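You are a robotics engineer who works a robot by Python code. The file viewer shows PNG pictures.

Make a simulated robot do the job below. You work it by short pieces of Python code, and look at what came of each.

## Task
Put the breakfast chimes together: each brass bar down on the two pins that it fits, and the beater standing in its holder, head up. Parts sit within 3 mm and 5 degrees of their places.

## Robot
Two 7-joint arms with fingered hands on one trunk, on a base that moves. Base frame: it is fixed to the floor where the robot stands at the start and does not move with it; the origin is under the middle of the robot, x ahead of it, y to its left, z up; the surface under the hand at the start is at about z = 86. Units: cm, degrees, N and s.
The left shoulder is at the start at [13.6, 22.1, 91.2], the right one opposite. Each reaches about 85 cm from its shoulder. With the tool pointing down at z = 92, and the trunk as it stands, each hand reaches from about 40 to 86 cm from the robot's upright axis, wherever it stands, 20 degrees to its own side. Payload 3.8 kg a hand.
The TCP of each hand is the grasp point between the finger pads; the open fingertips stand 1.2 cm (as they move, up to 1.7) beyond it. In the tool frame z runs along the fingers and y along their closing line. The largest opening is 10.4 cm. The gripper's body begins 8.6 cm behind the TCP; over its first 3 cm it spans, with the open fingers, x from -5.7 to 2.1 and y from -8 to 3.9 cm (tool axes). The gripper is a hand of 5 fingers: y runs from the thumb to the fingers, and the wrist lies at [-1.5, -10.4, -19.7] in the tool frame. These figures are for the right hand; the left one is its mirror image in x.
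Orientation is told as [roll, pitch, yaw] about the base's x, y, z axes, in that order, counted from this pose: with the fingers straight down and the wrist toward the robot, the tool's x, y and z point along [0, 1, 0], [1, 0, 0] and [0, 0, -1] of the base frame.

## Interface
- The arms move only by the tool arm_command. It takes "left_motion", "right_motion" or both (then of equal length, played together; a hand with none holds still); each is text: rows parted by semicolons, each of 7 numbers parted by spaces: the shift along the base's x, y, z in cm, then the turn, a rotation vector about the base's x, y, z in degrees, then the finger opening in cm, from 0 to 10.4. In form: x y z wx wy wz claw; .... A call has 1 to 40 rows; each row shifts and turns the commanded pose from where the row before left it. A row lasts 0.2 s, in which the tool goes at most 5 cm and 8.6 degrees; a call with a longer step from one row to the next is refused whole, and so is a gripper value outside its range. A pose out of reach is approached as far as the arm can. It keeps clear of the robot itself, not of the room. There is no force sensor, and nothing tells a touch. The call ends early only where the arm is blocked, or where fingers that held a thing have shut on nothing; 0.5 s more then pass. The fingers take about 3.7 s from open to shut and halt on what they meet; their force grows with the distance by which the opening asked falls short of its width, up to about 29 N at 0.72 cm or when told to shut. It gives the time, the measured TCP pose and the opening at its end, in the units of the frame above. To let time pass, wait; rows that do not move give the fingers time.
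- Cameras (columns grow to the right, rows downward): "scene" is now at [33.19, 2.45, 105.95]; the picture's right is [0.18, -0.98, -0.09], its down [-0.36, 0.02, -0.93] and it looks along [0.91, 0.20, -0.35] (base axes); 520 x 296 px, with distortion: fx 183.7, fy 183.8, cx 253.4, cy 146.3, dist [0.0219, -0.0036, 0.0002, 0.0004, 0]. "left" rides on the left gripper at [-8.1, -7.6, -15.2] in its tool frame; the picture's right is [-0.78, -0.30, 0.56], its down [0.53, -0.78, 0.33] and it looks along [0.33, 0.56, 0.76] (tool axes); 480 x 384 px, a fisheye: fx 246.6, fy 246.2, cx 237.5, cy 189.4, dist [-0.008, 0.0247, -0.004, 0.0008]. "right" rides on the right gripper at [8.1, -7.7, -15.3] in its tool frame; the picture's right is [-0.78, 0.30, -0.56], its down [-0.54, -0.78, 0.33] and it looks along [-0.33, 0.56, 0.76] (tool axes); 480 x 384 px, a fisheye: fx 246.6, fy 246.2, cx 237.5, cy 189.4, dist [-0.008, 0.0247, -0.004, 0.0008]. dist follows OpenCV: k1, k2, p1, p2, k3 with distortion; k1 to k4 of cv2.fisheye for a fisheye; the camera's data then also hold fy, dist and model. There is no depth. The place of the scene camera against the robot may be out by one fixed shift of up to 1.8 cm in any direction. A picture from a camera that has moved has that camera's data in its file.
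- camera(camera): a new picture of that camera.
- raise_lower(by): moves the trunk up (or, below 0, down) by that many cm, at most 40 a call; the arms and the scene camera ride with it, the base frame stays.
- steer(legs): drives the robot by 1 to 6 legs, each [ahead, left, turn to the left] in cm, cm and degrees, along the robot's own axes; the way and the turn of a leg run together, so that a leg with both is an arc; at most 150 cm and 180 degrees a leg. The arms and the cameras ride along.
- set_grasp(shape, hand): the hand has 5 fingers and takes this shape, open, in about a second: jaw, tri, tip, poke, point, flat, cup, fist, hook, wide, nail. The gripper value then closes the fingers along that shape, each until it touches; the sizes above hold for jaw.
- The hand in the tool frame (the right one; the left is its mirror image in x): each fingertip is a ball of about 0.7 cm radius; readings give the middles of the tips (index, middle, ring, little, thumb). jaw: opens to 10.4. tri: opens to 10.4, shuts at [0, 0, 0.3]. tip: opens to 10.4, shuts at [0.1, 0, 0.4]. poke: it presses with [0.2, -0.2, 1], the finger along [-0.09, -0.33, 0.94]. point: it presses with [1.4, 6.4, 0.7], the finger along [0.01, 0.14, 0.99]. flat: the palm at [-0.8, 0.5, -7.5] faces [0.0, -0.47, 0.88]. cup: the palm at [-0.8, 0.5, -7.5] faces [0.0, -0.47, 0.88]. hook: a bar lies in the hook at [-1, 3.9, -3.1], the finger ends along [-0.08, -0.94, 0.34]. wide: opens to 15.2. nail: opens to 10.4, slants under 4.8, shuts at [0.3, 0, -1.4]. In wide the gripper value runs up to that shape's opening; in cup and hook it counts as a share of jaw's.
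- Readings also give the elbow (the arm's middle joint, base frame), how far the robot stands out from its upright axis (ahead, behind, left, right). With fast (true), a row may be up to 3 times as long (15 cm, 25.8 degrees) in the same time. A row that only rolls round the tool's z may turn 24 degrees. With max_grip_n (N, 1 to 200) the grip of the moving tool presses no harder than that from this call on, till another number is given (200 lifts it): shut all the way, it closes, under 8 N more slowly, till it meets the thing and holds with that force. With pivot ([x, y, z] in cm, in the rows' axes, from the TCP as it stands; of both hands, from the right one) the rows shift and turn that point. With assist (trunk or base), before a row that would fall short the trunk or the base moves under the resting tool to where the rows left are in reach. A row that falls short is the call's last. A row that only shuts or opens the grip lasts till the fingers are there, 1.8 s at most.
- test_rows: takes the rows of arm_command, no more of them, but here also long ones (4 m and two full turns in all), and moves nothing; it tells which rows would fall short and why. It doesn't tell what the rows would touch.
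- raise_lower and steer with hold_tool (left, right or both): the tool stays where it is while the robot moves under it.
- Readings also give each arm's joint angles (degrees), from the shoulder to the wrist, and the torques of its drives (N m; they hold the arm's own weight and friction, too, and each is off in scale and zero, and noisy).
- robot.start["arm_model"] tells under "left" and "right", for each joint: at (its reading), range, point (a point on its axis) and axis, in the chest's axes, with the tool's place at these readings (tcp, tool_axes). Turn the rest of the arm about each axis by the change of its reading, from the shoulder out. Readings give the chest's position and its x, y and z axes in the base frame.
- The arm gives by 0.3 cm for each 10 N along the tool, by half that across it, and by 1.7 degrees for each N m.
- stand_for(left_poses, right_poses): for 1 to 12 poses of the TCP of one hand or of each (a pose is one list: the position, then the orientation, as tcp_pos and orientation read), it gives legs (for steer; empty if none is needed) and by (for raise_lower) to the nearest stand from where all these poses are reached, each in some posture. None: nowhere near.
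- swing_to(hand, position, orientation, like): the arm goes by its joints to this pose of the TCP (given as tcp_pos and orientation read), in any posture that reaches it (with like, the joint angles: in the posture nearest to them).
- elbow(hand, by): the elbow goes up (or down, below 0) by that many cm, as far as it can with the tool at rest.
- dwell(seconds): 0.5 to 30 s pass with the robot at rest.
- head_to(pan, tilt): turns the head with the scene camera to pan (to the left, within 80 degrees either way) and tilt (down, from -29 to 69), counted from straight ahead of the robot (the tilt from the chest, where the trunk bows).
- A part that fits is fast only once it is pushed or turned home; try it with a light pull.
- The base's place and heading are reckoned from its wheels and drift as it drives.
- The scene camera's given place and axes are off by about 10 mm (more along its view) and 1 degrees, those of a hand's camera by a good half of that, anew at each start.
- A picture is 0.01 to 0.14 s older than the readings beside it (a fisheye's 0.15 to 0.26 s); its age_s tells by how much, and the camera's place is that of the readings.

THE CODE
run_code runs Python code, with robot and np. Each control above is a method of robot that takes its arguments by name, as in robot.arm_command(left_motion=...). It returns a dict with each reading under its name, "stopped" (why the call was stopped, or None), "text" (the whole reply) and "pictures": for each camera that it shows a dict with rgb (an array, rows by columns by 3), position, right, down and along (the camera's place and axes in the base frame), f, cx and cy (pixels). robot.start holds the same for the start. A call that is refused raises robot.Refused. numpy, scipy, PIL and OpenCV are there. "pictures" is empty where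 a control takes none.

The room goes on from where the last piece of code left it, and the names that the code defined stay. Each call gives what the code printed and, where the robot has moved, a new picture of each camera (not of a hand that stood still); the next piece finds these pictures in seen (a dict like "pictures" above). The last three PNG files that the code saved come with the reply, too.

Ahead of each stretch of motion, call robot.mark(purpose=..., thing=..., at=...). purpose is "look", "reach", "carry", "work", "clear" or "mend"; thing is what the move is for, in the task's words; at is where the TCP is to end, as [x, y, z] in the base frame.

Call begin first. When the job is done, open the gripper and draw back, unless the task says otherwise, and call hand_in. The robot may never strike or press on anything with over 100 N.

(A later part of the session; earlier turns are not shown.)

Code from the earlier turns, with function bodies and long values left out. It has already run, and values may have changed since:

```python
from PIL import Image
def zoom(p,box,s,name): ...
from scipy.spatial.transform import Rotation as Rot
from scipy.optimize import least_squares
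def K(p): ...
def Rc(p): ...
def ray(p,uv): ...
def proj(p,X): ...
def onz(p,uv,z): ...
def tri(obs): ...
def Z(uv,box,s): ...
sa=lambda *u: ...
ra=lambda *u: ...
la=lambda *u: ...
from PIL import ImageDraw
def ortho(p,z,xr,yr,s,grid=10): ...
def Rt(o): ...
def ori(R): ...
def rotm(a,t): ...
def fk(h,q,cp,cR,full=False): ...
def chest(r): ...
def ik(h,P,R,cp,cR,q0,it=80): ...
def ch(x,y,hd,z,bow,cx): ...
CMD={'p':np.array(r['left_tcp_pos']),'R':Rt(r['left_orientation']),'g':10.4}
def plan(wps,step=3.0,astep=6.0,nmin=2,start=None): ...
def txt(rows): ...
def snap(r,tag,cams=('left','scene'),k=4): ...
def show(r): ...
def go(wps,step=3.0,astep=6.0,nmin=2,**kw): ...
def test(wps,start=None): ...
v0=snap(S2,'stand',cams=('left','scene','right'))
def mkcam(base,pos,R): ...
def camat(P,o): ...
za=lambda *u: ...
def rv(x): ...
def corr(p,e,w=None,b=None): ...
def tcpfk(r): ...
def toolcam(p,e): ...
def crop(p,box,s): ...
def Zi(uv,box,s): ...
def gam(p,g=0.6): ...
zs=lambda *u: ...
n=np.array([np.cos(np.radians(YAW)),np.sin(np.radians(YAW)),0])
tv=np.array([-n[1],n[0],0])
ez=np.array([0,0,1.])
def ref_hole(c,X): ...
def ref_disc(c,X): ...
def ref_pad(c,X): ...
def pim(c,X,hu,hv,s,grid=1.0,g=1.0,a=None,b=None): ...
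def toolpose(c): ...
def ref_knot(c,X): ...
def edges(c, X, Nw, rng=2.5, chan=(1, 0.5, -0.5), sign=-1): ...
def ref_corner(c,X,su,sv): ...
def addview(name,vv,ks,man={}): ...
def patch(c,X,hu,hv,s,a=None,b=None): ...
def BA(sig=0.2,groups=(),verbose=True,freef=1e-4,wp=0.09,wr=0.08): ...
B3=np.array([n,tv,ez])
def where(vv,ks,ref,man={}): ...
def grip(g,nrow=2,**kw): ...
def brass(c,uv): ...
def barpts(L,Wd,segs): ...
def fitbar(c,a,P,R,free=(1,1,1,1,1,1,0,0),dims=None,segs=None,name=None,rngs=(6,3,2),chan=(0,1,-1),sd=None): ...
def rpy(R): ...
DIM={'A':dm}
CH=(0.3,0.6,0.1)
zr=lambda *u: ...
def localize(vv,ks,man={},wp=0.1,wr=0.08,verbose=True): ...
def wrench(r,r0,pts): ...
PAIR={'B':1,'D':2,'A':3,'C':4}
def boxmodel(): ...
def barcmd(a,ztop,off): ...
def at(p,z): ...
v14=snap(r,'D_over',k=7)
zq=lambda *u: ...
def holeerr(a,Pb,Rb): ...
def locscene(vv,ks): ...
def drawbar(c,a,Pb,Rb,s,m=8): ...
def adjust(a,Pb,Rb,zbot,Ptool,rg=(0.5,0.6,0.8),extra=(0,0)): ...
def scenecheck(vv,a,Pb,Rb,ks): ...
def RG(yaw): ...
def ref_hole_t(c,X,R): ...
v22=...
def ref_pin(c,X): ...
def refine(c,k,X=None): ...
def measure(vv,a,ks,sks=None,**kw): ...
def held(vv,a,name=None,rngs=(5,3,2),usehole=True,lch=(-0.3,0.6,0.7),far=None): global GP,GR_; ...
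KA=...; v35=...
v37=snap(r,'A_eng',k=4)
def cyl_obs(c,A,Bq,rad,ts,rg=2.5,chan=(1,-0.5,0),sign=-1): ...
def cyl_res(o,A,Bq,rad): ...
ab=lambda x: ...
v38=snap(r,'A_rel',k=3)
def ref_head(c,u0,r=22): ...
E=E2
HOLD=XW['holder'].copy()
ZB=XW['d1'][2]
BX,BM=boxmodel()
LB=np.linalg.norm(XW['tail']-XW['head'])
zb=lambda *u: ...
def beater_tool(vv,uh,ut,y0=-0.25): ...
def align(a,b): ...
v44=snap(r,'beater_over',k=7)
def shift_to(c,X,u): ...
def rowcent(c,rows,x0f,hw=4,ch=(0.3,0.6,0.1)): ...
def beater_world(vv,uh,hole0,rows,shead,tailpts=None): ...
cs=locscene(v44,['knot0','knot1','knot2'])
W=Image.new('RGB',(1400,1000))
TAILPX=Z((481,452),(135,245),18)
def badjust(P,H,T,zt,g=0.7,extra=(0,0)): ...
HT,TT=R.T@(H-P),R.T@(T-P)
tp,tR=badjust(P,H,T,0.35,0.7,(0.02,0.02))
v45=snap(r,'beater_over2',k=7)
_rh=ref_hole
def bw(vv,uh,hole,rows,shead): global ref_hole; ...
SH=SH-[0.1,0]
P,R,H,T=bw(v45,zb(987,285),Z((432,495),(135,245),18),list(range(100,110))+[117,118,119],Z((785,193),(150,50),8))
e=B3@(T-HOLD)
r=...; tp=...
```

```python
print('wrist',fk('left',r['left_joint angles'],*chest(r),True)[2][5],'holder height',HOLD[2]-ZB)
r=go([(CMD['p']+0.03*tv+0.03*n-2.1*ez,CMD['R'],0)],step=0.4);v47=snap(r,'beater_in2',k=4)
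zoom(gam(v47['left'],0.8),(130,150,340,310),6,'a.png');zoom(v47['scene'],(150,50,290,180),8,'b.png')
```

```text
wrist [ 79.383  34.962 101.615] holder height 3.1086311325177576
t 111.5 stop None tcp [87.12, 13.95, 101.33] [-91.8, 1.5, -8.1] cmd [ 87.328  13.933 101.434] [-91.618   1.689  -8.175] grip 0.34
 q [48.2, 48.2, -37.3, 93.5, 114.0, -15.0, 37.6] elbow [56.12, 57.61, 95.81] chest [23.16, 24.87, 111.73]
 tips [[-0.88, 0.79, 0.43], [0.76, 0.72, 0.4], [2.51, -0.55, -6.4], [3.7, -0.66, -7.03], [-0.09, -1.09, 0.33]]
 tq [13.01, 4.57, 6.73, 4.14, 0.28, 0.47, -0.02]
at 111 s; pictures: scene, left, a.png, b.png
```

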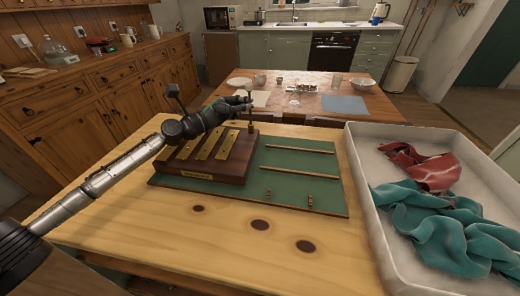

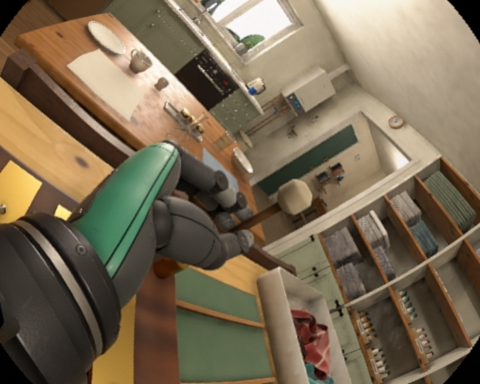

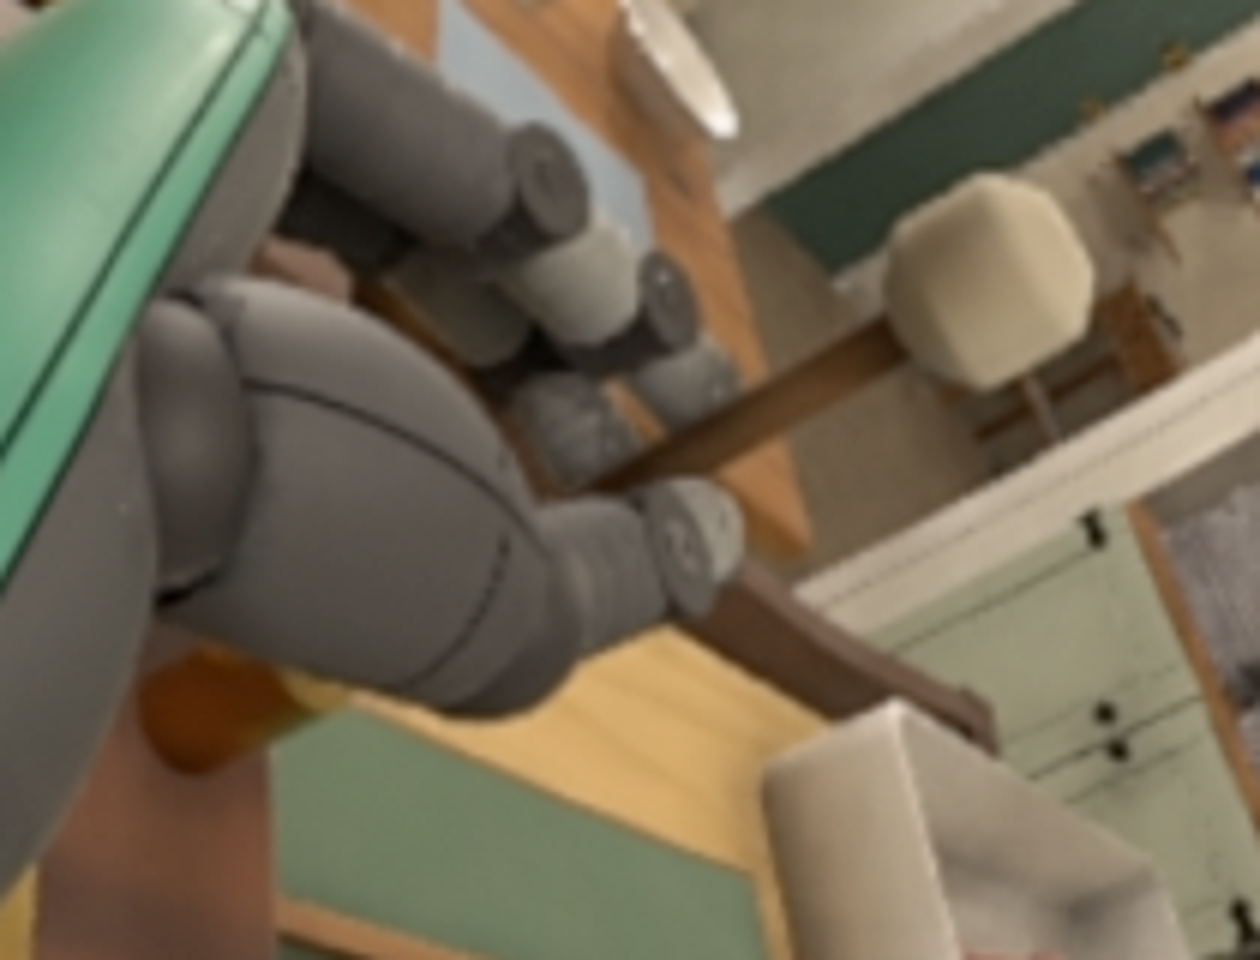

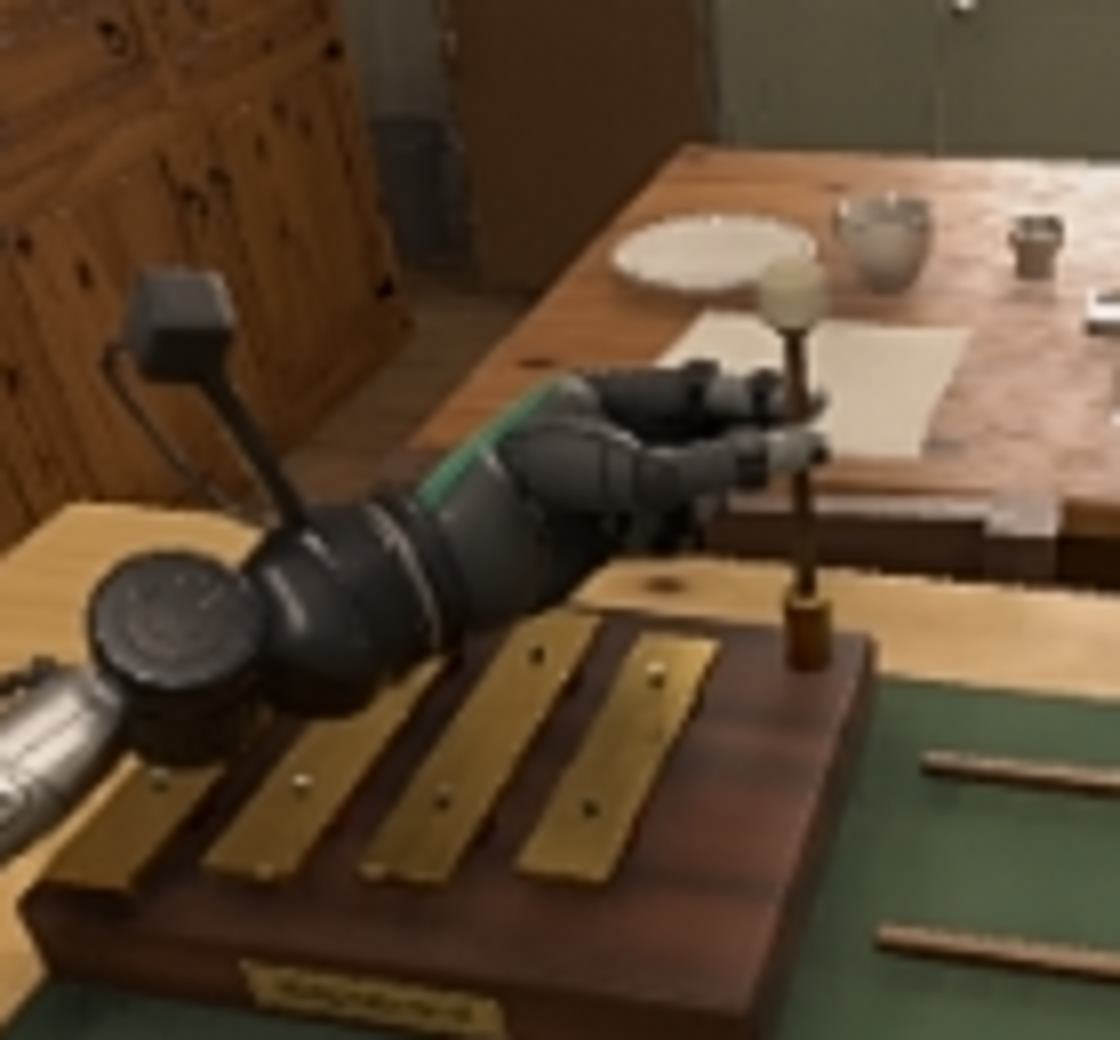

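```python
p0=CMD['p'].copy();tz=CMD['R'][:,2];end=p0-11*tz-5*n+9*ez
robot.mark(purpose="clear",thing="beater in its holder",at=list(end))
r=grip(4.5,1);v48=snap(r,'beater_rel',k=4);zoom(gam(v48['left'],0.8),(130,150,340,310),6,'a.png')
if r['left_grip_width']>3.3:
    r=go([(p0-3*tz+0.6*ez,CMD['R'],5.5),(p0-7*tz-1*n+3.5*ez,CMD['R'],7),(end,CMD['R'],8)],step=2.0);v49=snap(r,'clear',k=7)
    zoom(v49['scene'],(130,50,290,200),8,'b.png');zoom(gam(v49['left'],0.8),(90,170,330,384),5,'c.png')
```

```text
t 113.4 stop None tcp [87.1, 13.94, 101.32] [-91.8, 1.5, -8.1] cmd [ 87.328  13.933 101.434] [-91.618   1.689  -8.175] grip 4.46
 q [48.2, 48.2, -37.3, 93.5, 114.0, -15.1, 37.6] elbow [56.12, 57.61, 95.81] chest [23.14, 24.87, 111.73]
 tips [[-0.92, 2.9, 0.41], [0.8, 3.02, 0.45], [2.53, -0.66, -5.61], [3.61, -0.88, -6.22], [-0.02, -3.13, 0.27]]
 tq [13.38, 5.18, 6.57, 4.29, 0.22, 0.58, 0.01]
t 116.0 stop None tcp [84.15, 26.74, 110.03] [-91.6, 1.7, -8.0] cmd [ 84.263  26.731 110.123] [-91.618   1.689  -8.175] grip 8.12
 q [28.6, 68.6, -10.1, 106.7, 129.0, -23.5, 38.4] elbow [50.51, 66.88, 101.61] chest [23.13, 24.88, 111.73]
 tips [[-0.91, 4.56, 0.49], [0.75, 4.75, 0.39], [2.53, -0.66, -5.61], [3.66, -0.88, -6.14], [-0.04, -4.84, 0.3]]
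 tq [10.24, 9.4, 7.1, 2.32, 0.4, 0.48, 0.01]
at 116 s; pictures: scene, left, a.png, b.png, c.png
```

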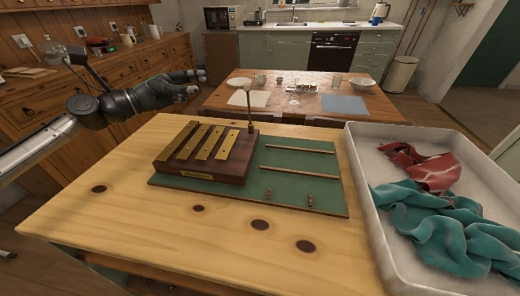

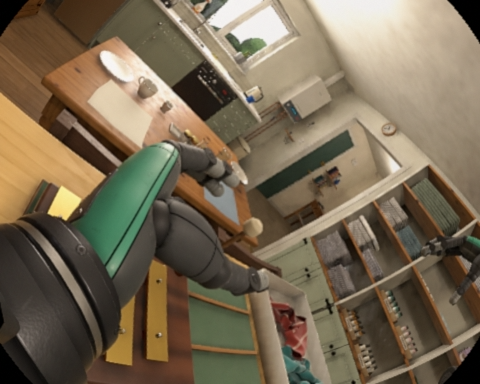

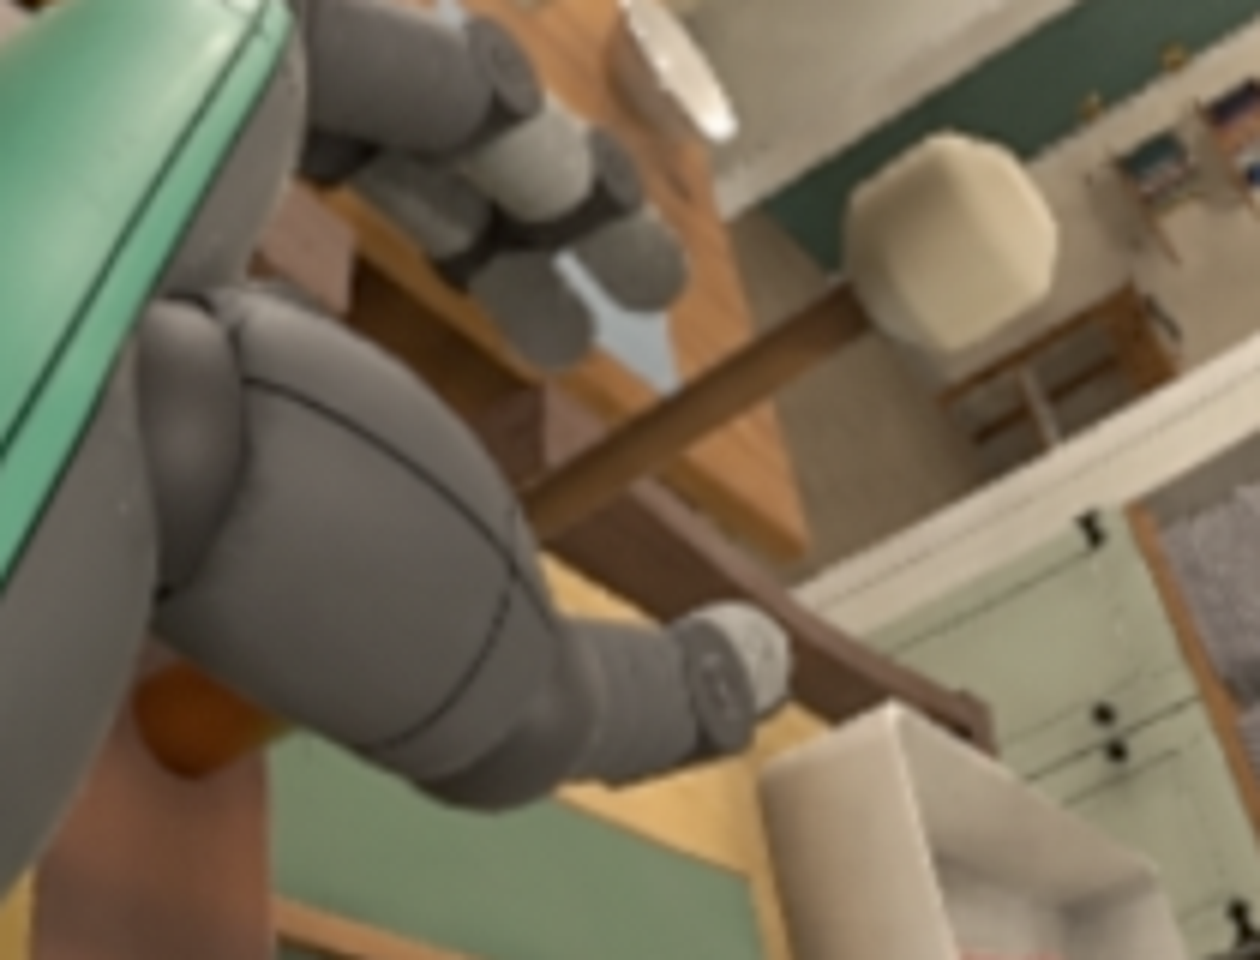

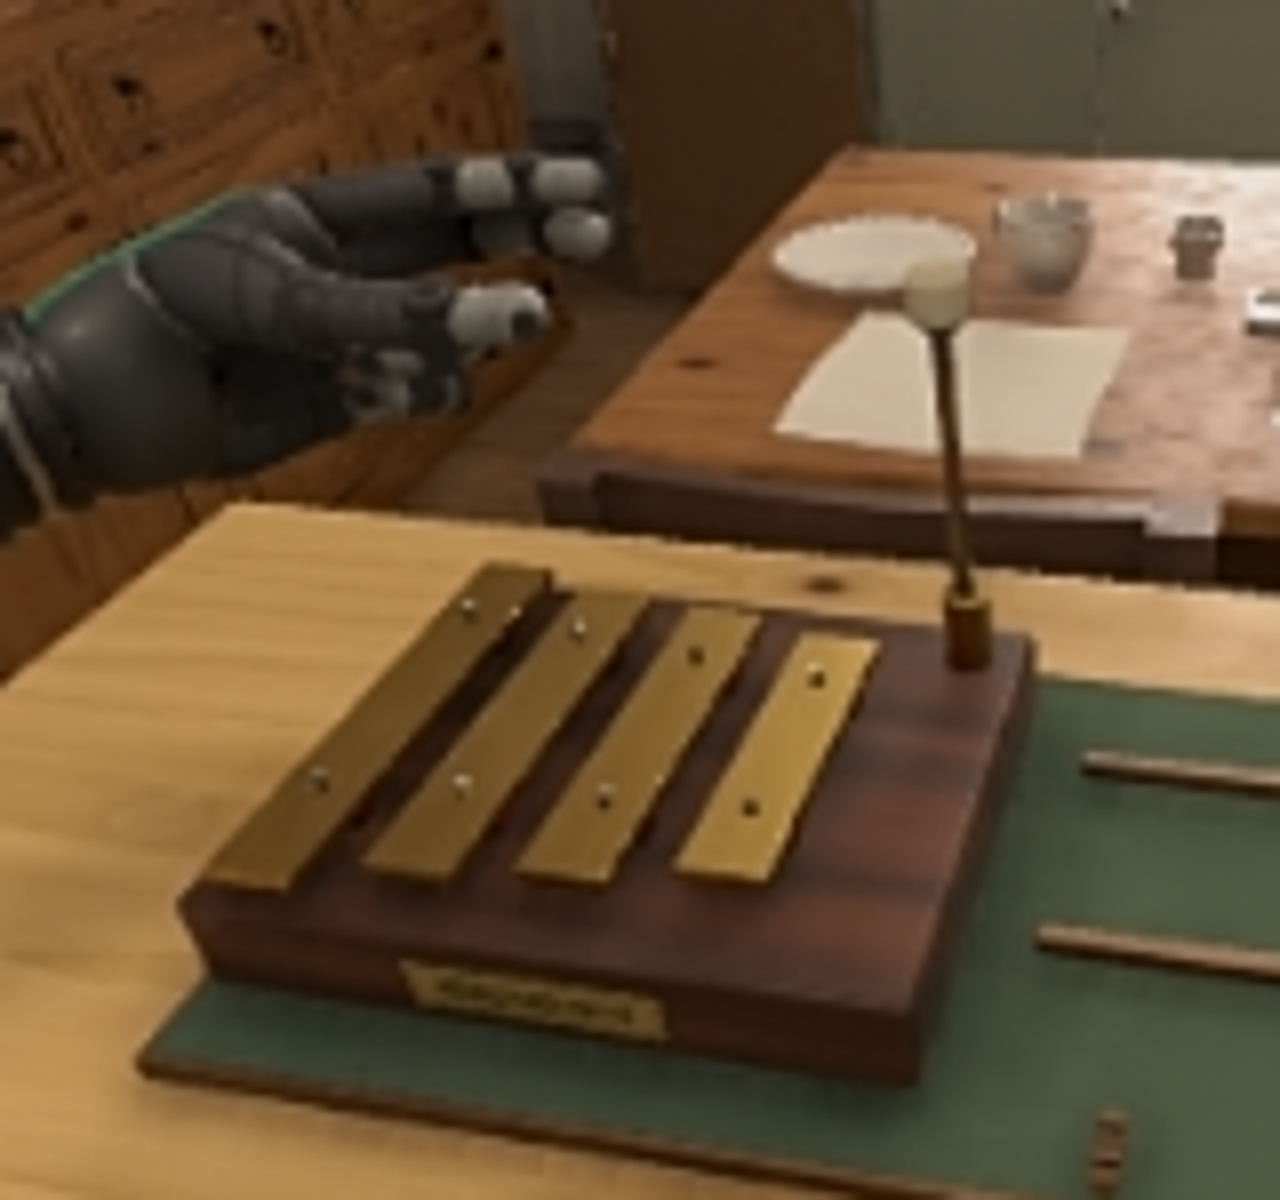

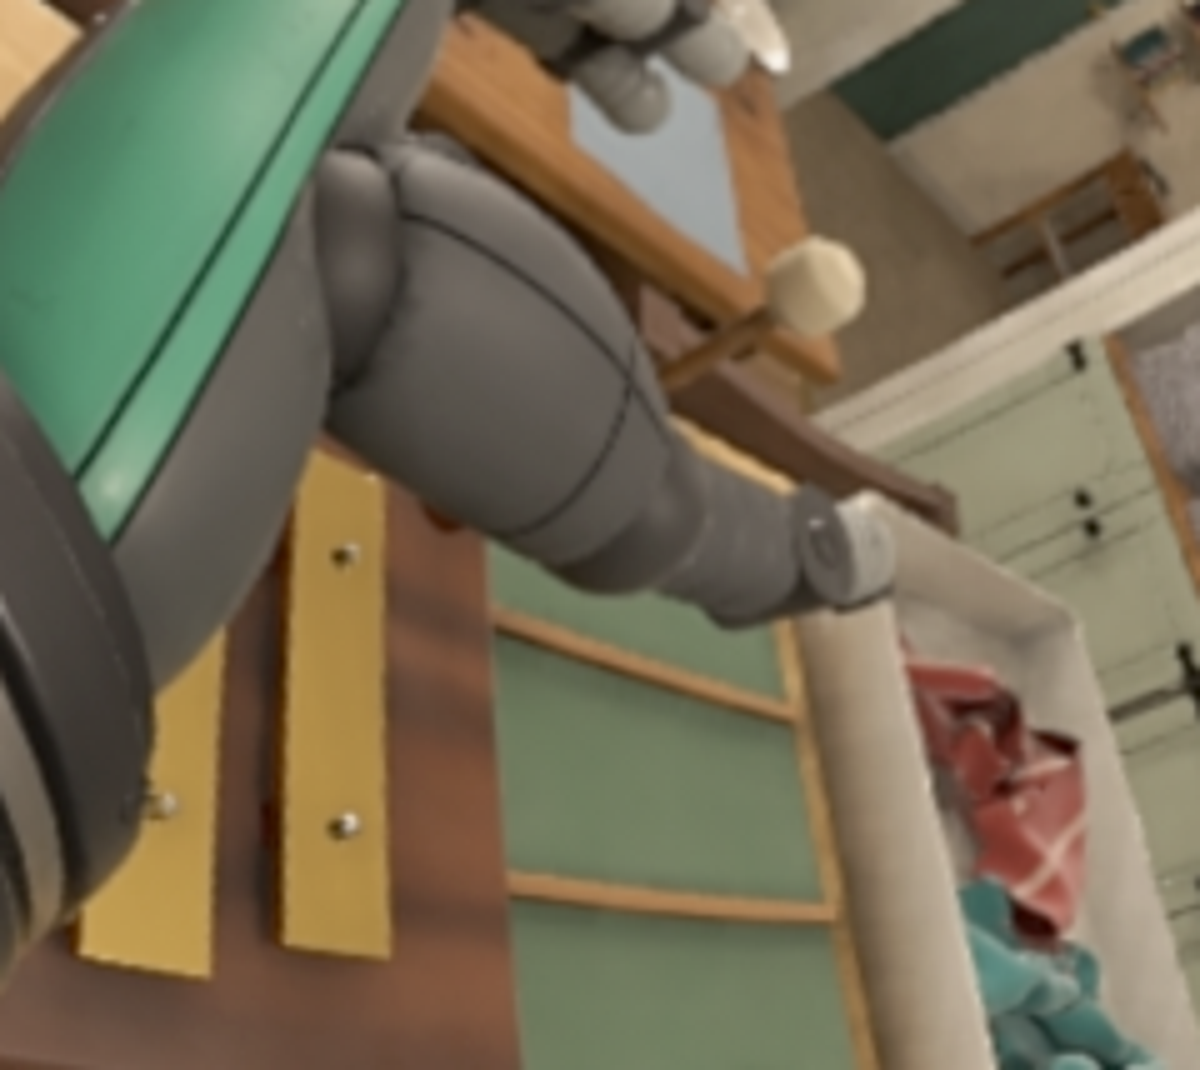

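```python
cs=locscene(v49,['knot0','knot1','knot2']);c=localize(v49,['p1n','p1f','p2n']);c48=corr(v48['left'],E[0])
X,rs=tri([(cs,Z((936,293),(130,50),8)),(c,Z((816,286),(90,170),5)),(c48,zb(951,241))])
d=B3@(X-(HOLD-1.5*ez));print('head rel. holder top',B3@(X-HOLD),rs,'lean %.1f deg'%np.degrees(np.arctan2(np.hypot(*d[:2]),d[2])),'tail over box top %.2f'%(X[2]-LB-ZB))
box=(145,110,270,175);im=crop(gam(cs,0.75),box,11);dr=ImageDraw.Draw(im)
for a,i in PAIR.items():
    L,Wd=DIM[a];Xb=barpts(L,Wd,[('L',-L/2,L/2),('R',-L/2,L/2),('N',-1.6,1.6),('F',-1.6,1.6)])[0][::3]
    for q in Zi(proj(cs,at(BM['d%d'%i],ZB+0.93)+Xb@rv([0,0,BX[2]]).T),box,11): dr.ellipse([q[0]-1,q[1]-1,q[0]+1,q[1]+1],fill=(0,255,255))
im.save('a.png')
c38=localize(v38,KA)
for a,cc,segs in(('C',c38,[('L',-9.6,9.6),('R',-9.6,-2),('N',-1.3,1.3)]),('A',c38,None),('D',c38,[('L',-7.8,-2),('R',-7.8,-2),('N',-1.3,1.3)]),('B',c,[('L',-6.7,4),('R',-6.7,5),('N',-1.3,1.3)])):
    Pb,Rb,_=fitbar(cc,a,at(BM['d%d'%PAIR[a]],ZB+0.93),rv([0,0,BX[2]]),free=(0.05,0.05,1,0.1,1,1,0,0),dims=DIM[a],segs=segs,chan=CH,rngs=(4,2));holeerr(a,Pb,Rb)
W=Image.new('RGB',(1040,1184));W.paste(crop(v0['scene'],(0,0,520,296),2),(0,0));W.paste(crop(v49['scene'],(0,0,520,296),2),(0,592));W.save('b.png')
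zoom(robot.camera(camera='right')['pictures']['right'],(0,80,200,320),4,'c.png')
```

```text
scene w [ 0.049  0.026  0.017  0.023 -0.043  0.011] {'knot0': (-0.0, -0.0), 'knot1': (0.0, 0.1), 'knot2': (-0.0, -0.0)}
w [-0.039 -0.052 -0.112  0.022  0.026 -0.048] {'p1n': (0.0, 0.0), 'p1f': (-0.1, 0.4), 'p2n': (0.0, -0.3)}
head rel. holder top [ 0.182  0.65  11.898] [array([ 0.033, -0.269]), array([-0.317,  0.358]), array([-0.122,  0.006])] lean 2.9 deg tail over box top 0.09
w [-0.004 -0.044 -0.057 -0.059  0.242 -0.072] {'p4n': (-0.7, 0.2), 'p4f': (0.6, 0.1), 'p2n': (-0.2, -0.0), 'p1n': (0.8, -0.8), 'knot0': (0.0, -0.0), 'knot1': (-0.0, -0.1), 'knot2': (-0.1, 0.0)}
bar C n 195 195 rms 0.09 dims 20.026 3.228 sd [0.015 0.012 0.083 0.98  0.453 0.074]
 hole n err u,v [ 0.001 -0.059] bottom over box 0.42
 hole f err u,v [ 0.001 -0.141] bottom over box 0.33
 rpy [ 0.234  0.496 -0.424]
bar A n 132 132 rms 0.11 dims 17.797 3.209 sd [0.019 0.027 0.054 0.595 0.414 0.194]
 hole n err u,v [ 0.052 -0.022] bottom over box 0.43
 hole f err u,v [ 0.052 -0.036] bottom over box 0.42
 rpy [-0.63   0.026 -0.087]
bar D n 93 93 rms 0.09 dims 16.247 3.227 sd [0.04  0.089 0.115 0.503 0.548 0.444]
 hole n err u,v [-0.059  0.01 ] bottom over box 0.48
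 hole f err u,v [-0.059  0.002] bottom over box 0.49
 rpy [-0.173 -0.059 -0.053]
bar B n 166 166 rms 0.11 dims 14.135 3.208 sd [0.026 0.103 0.132 0.431 0.736 0.562]
 hole n err u,v [-0.123 -0.033] bottom over box 0.53
 hole f err u,v [-0.123 -0.009] bottom over box 0.52
 rpy [-0.705  0.05   0.176]
at 116 s; pictures: a.png, b.png, c.png
```

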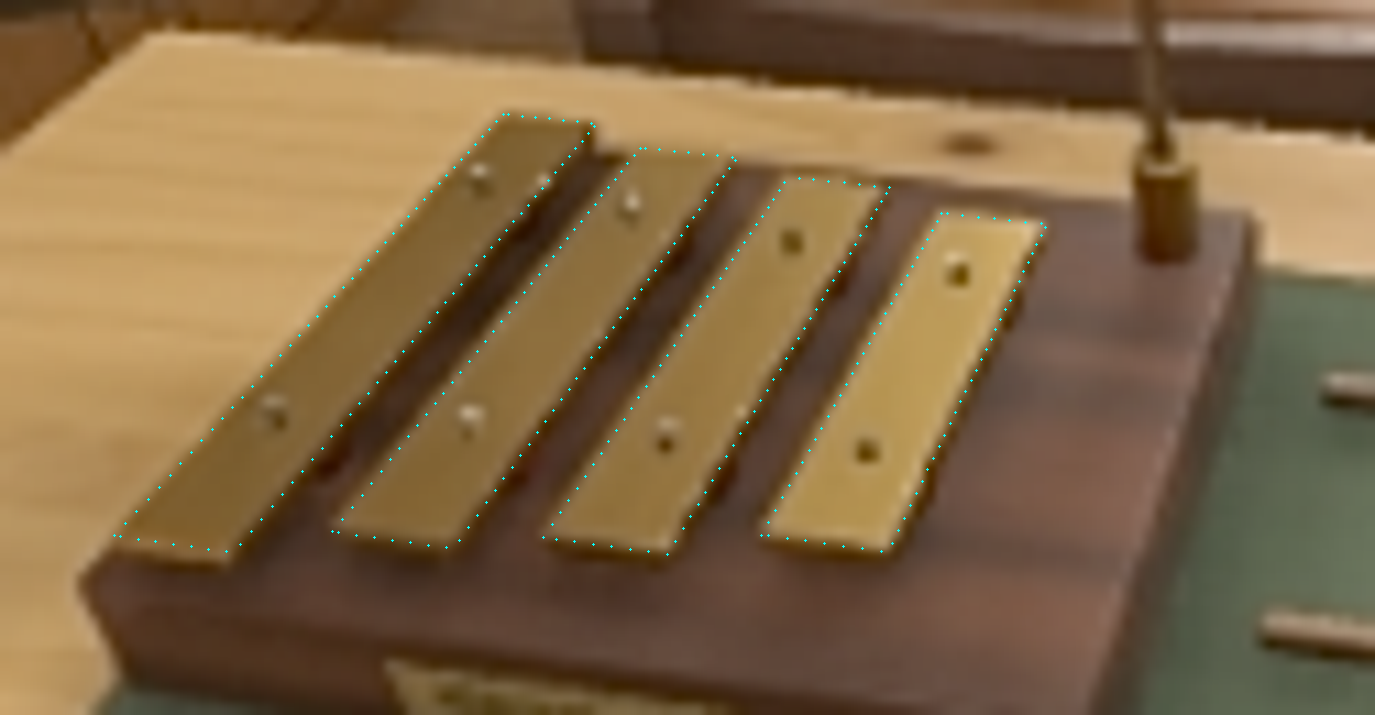

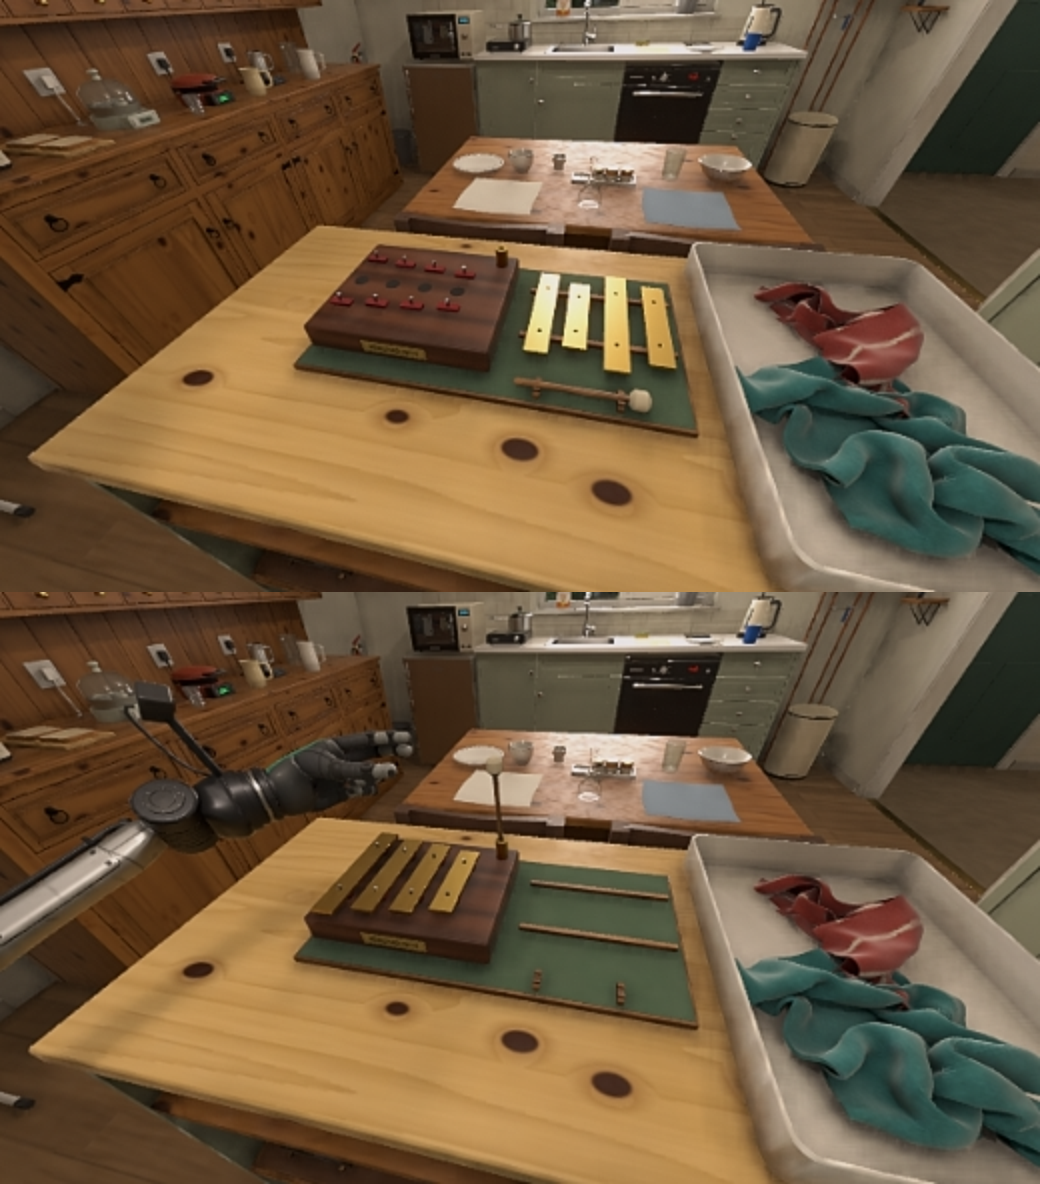

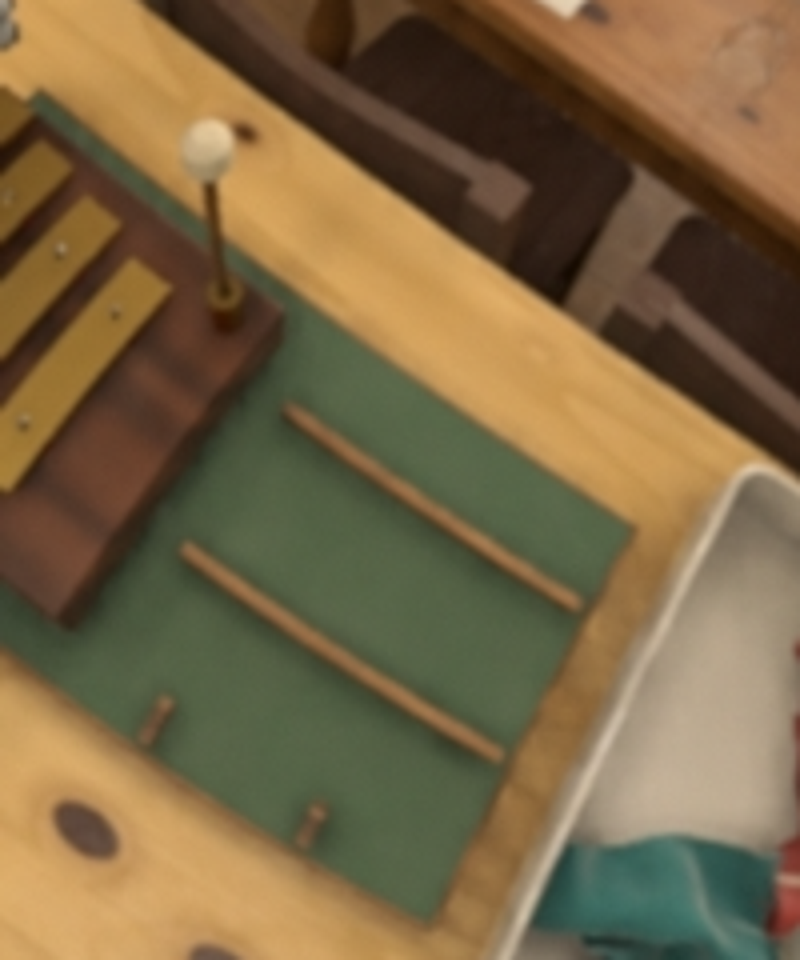

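Request:
hand_in()

```text
Handed in.
```

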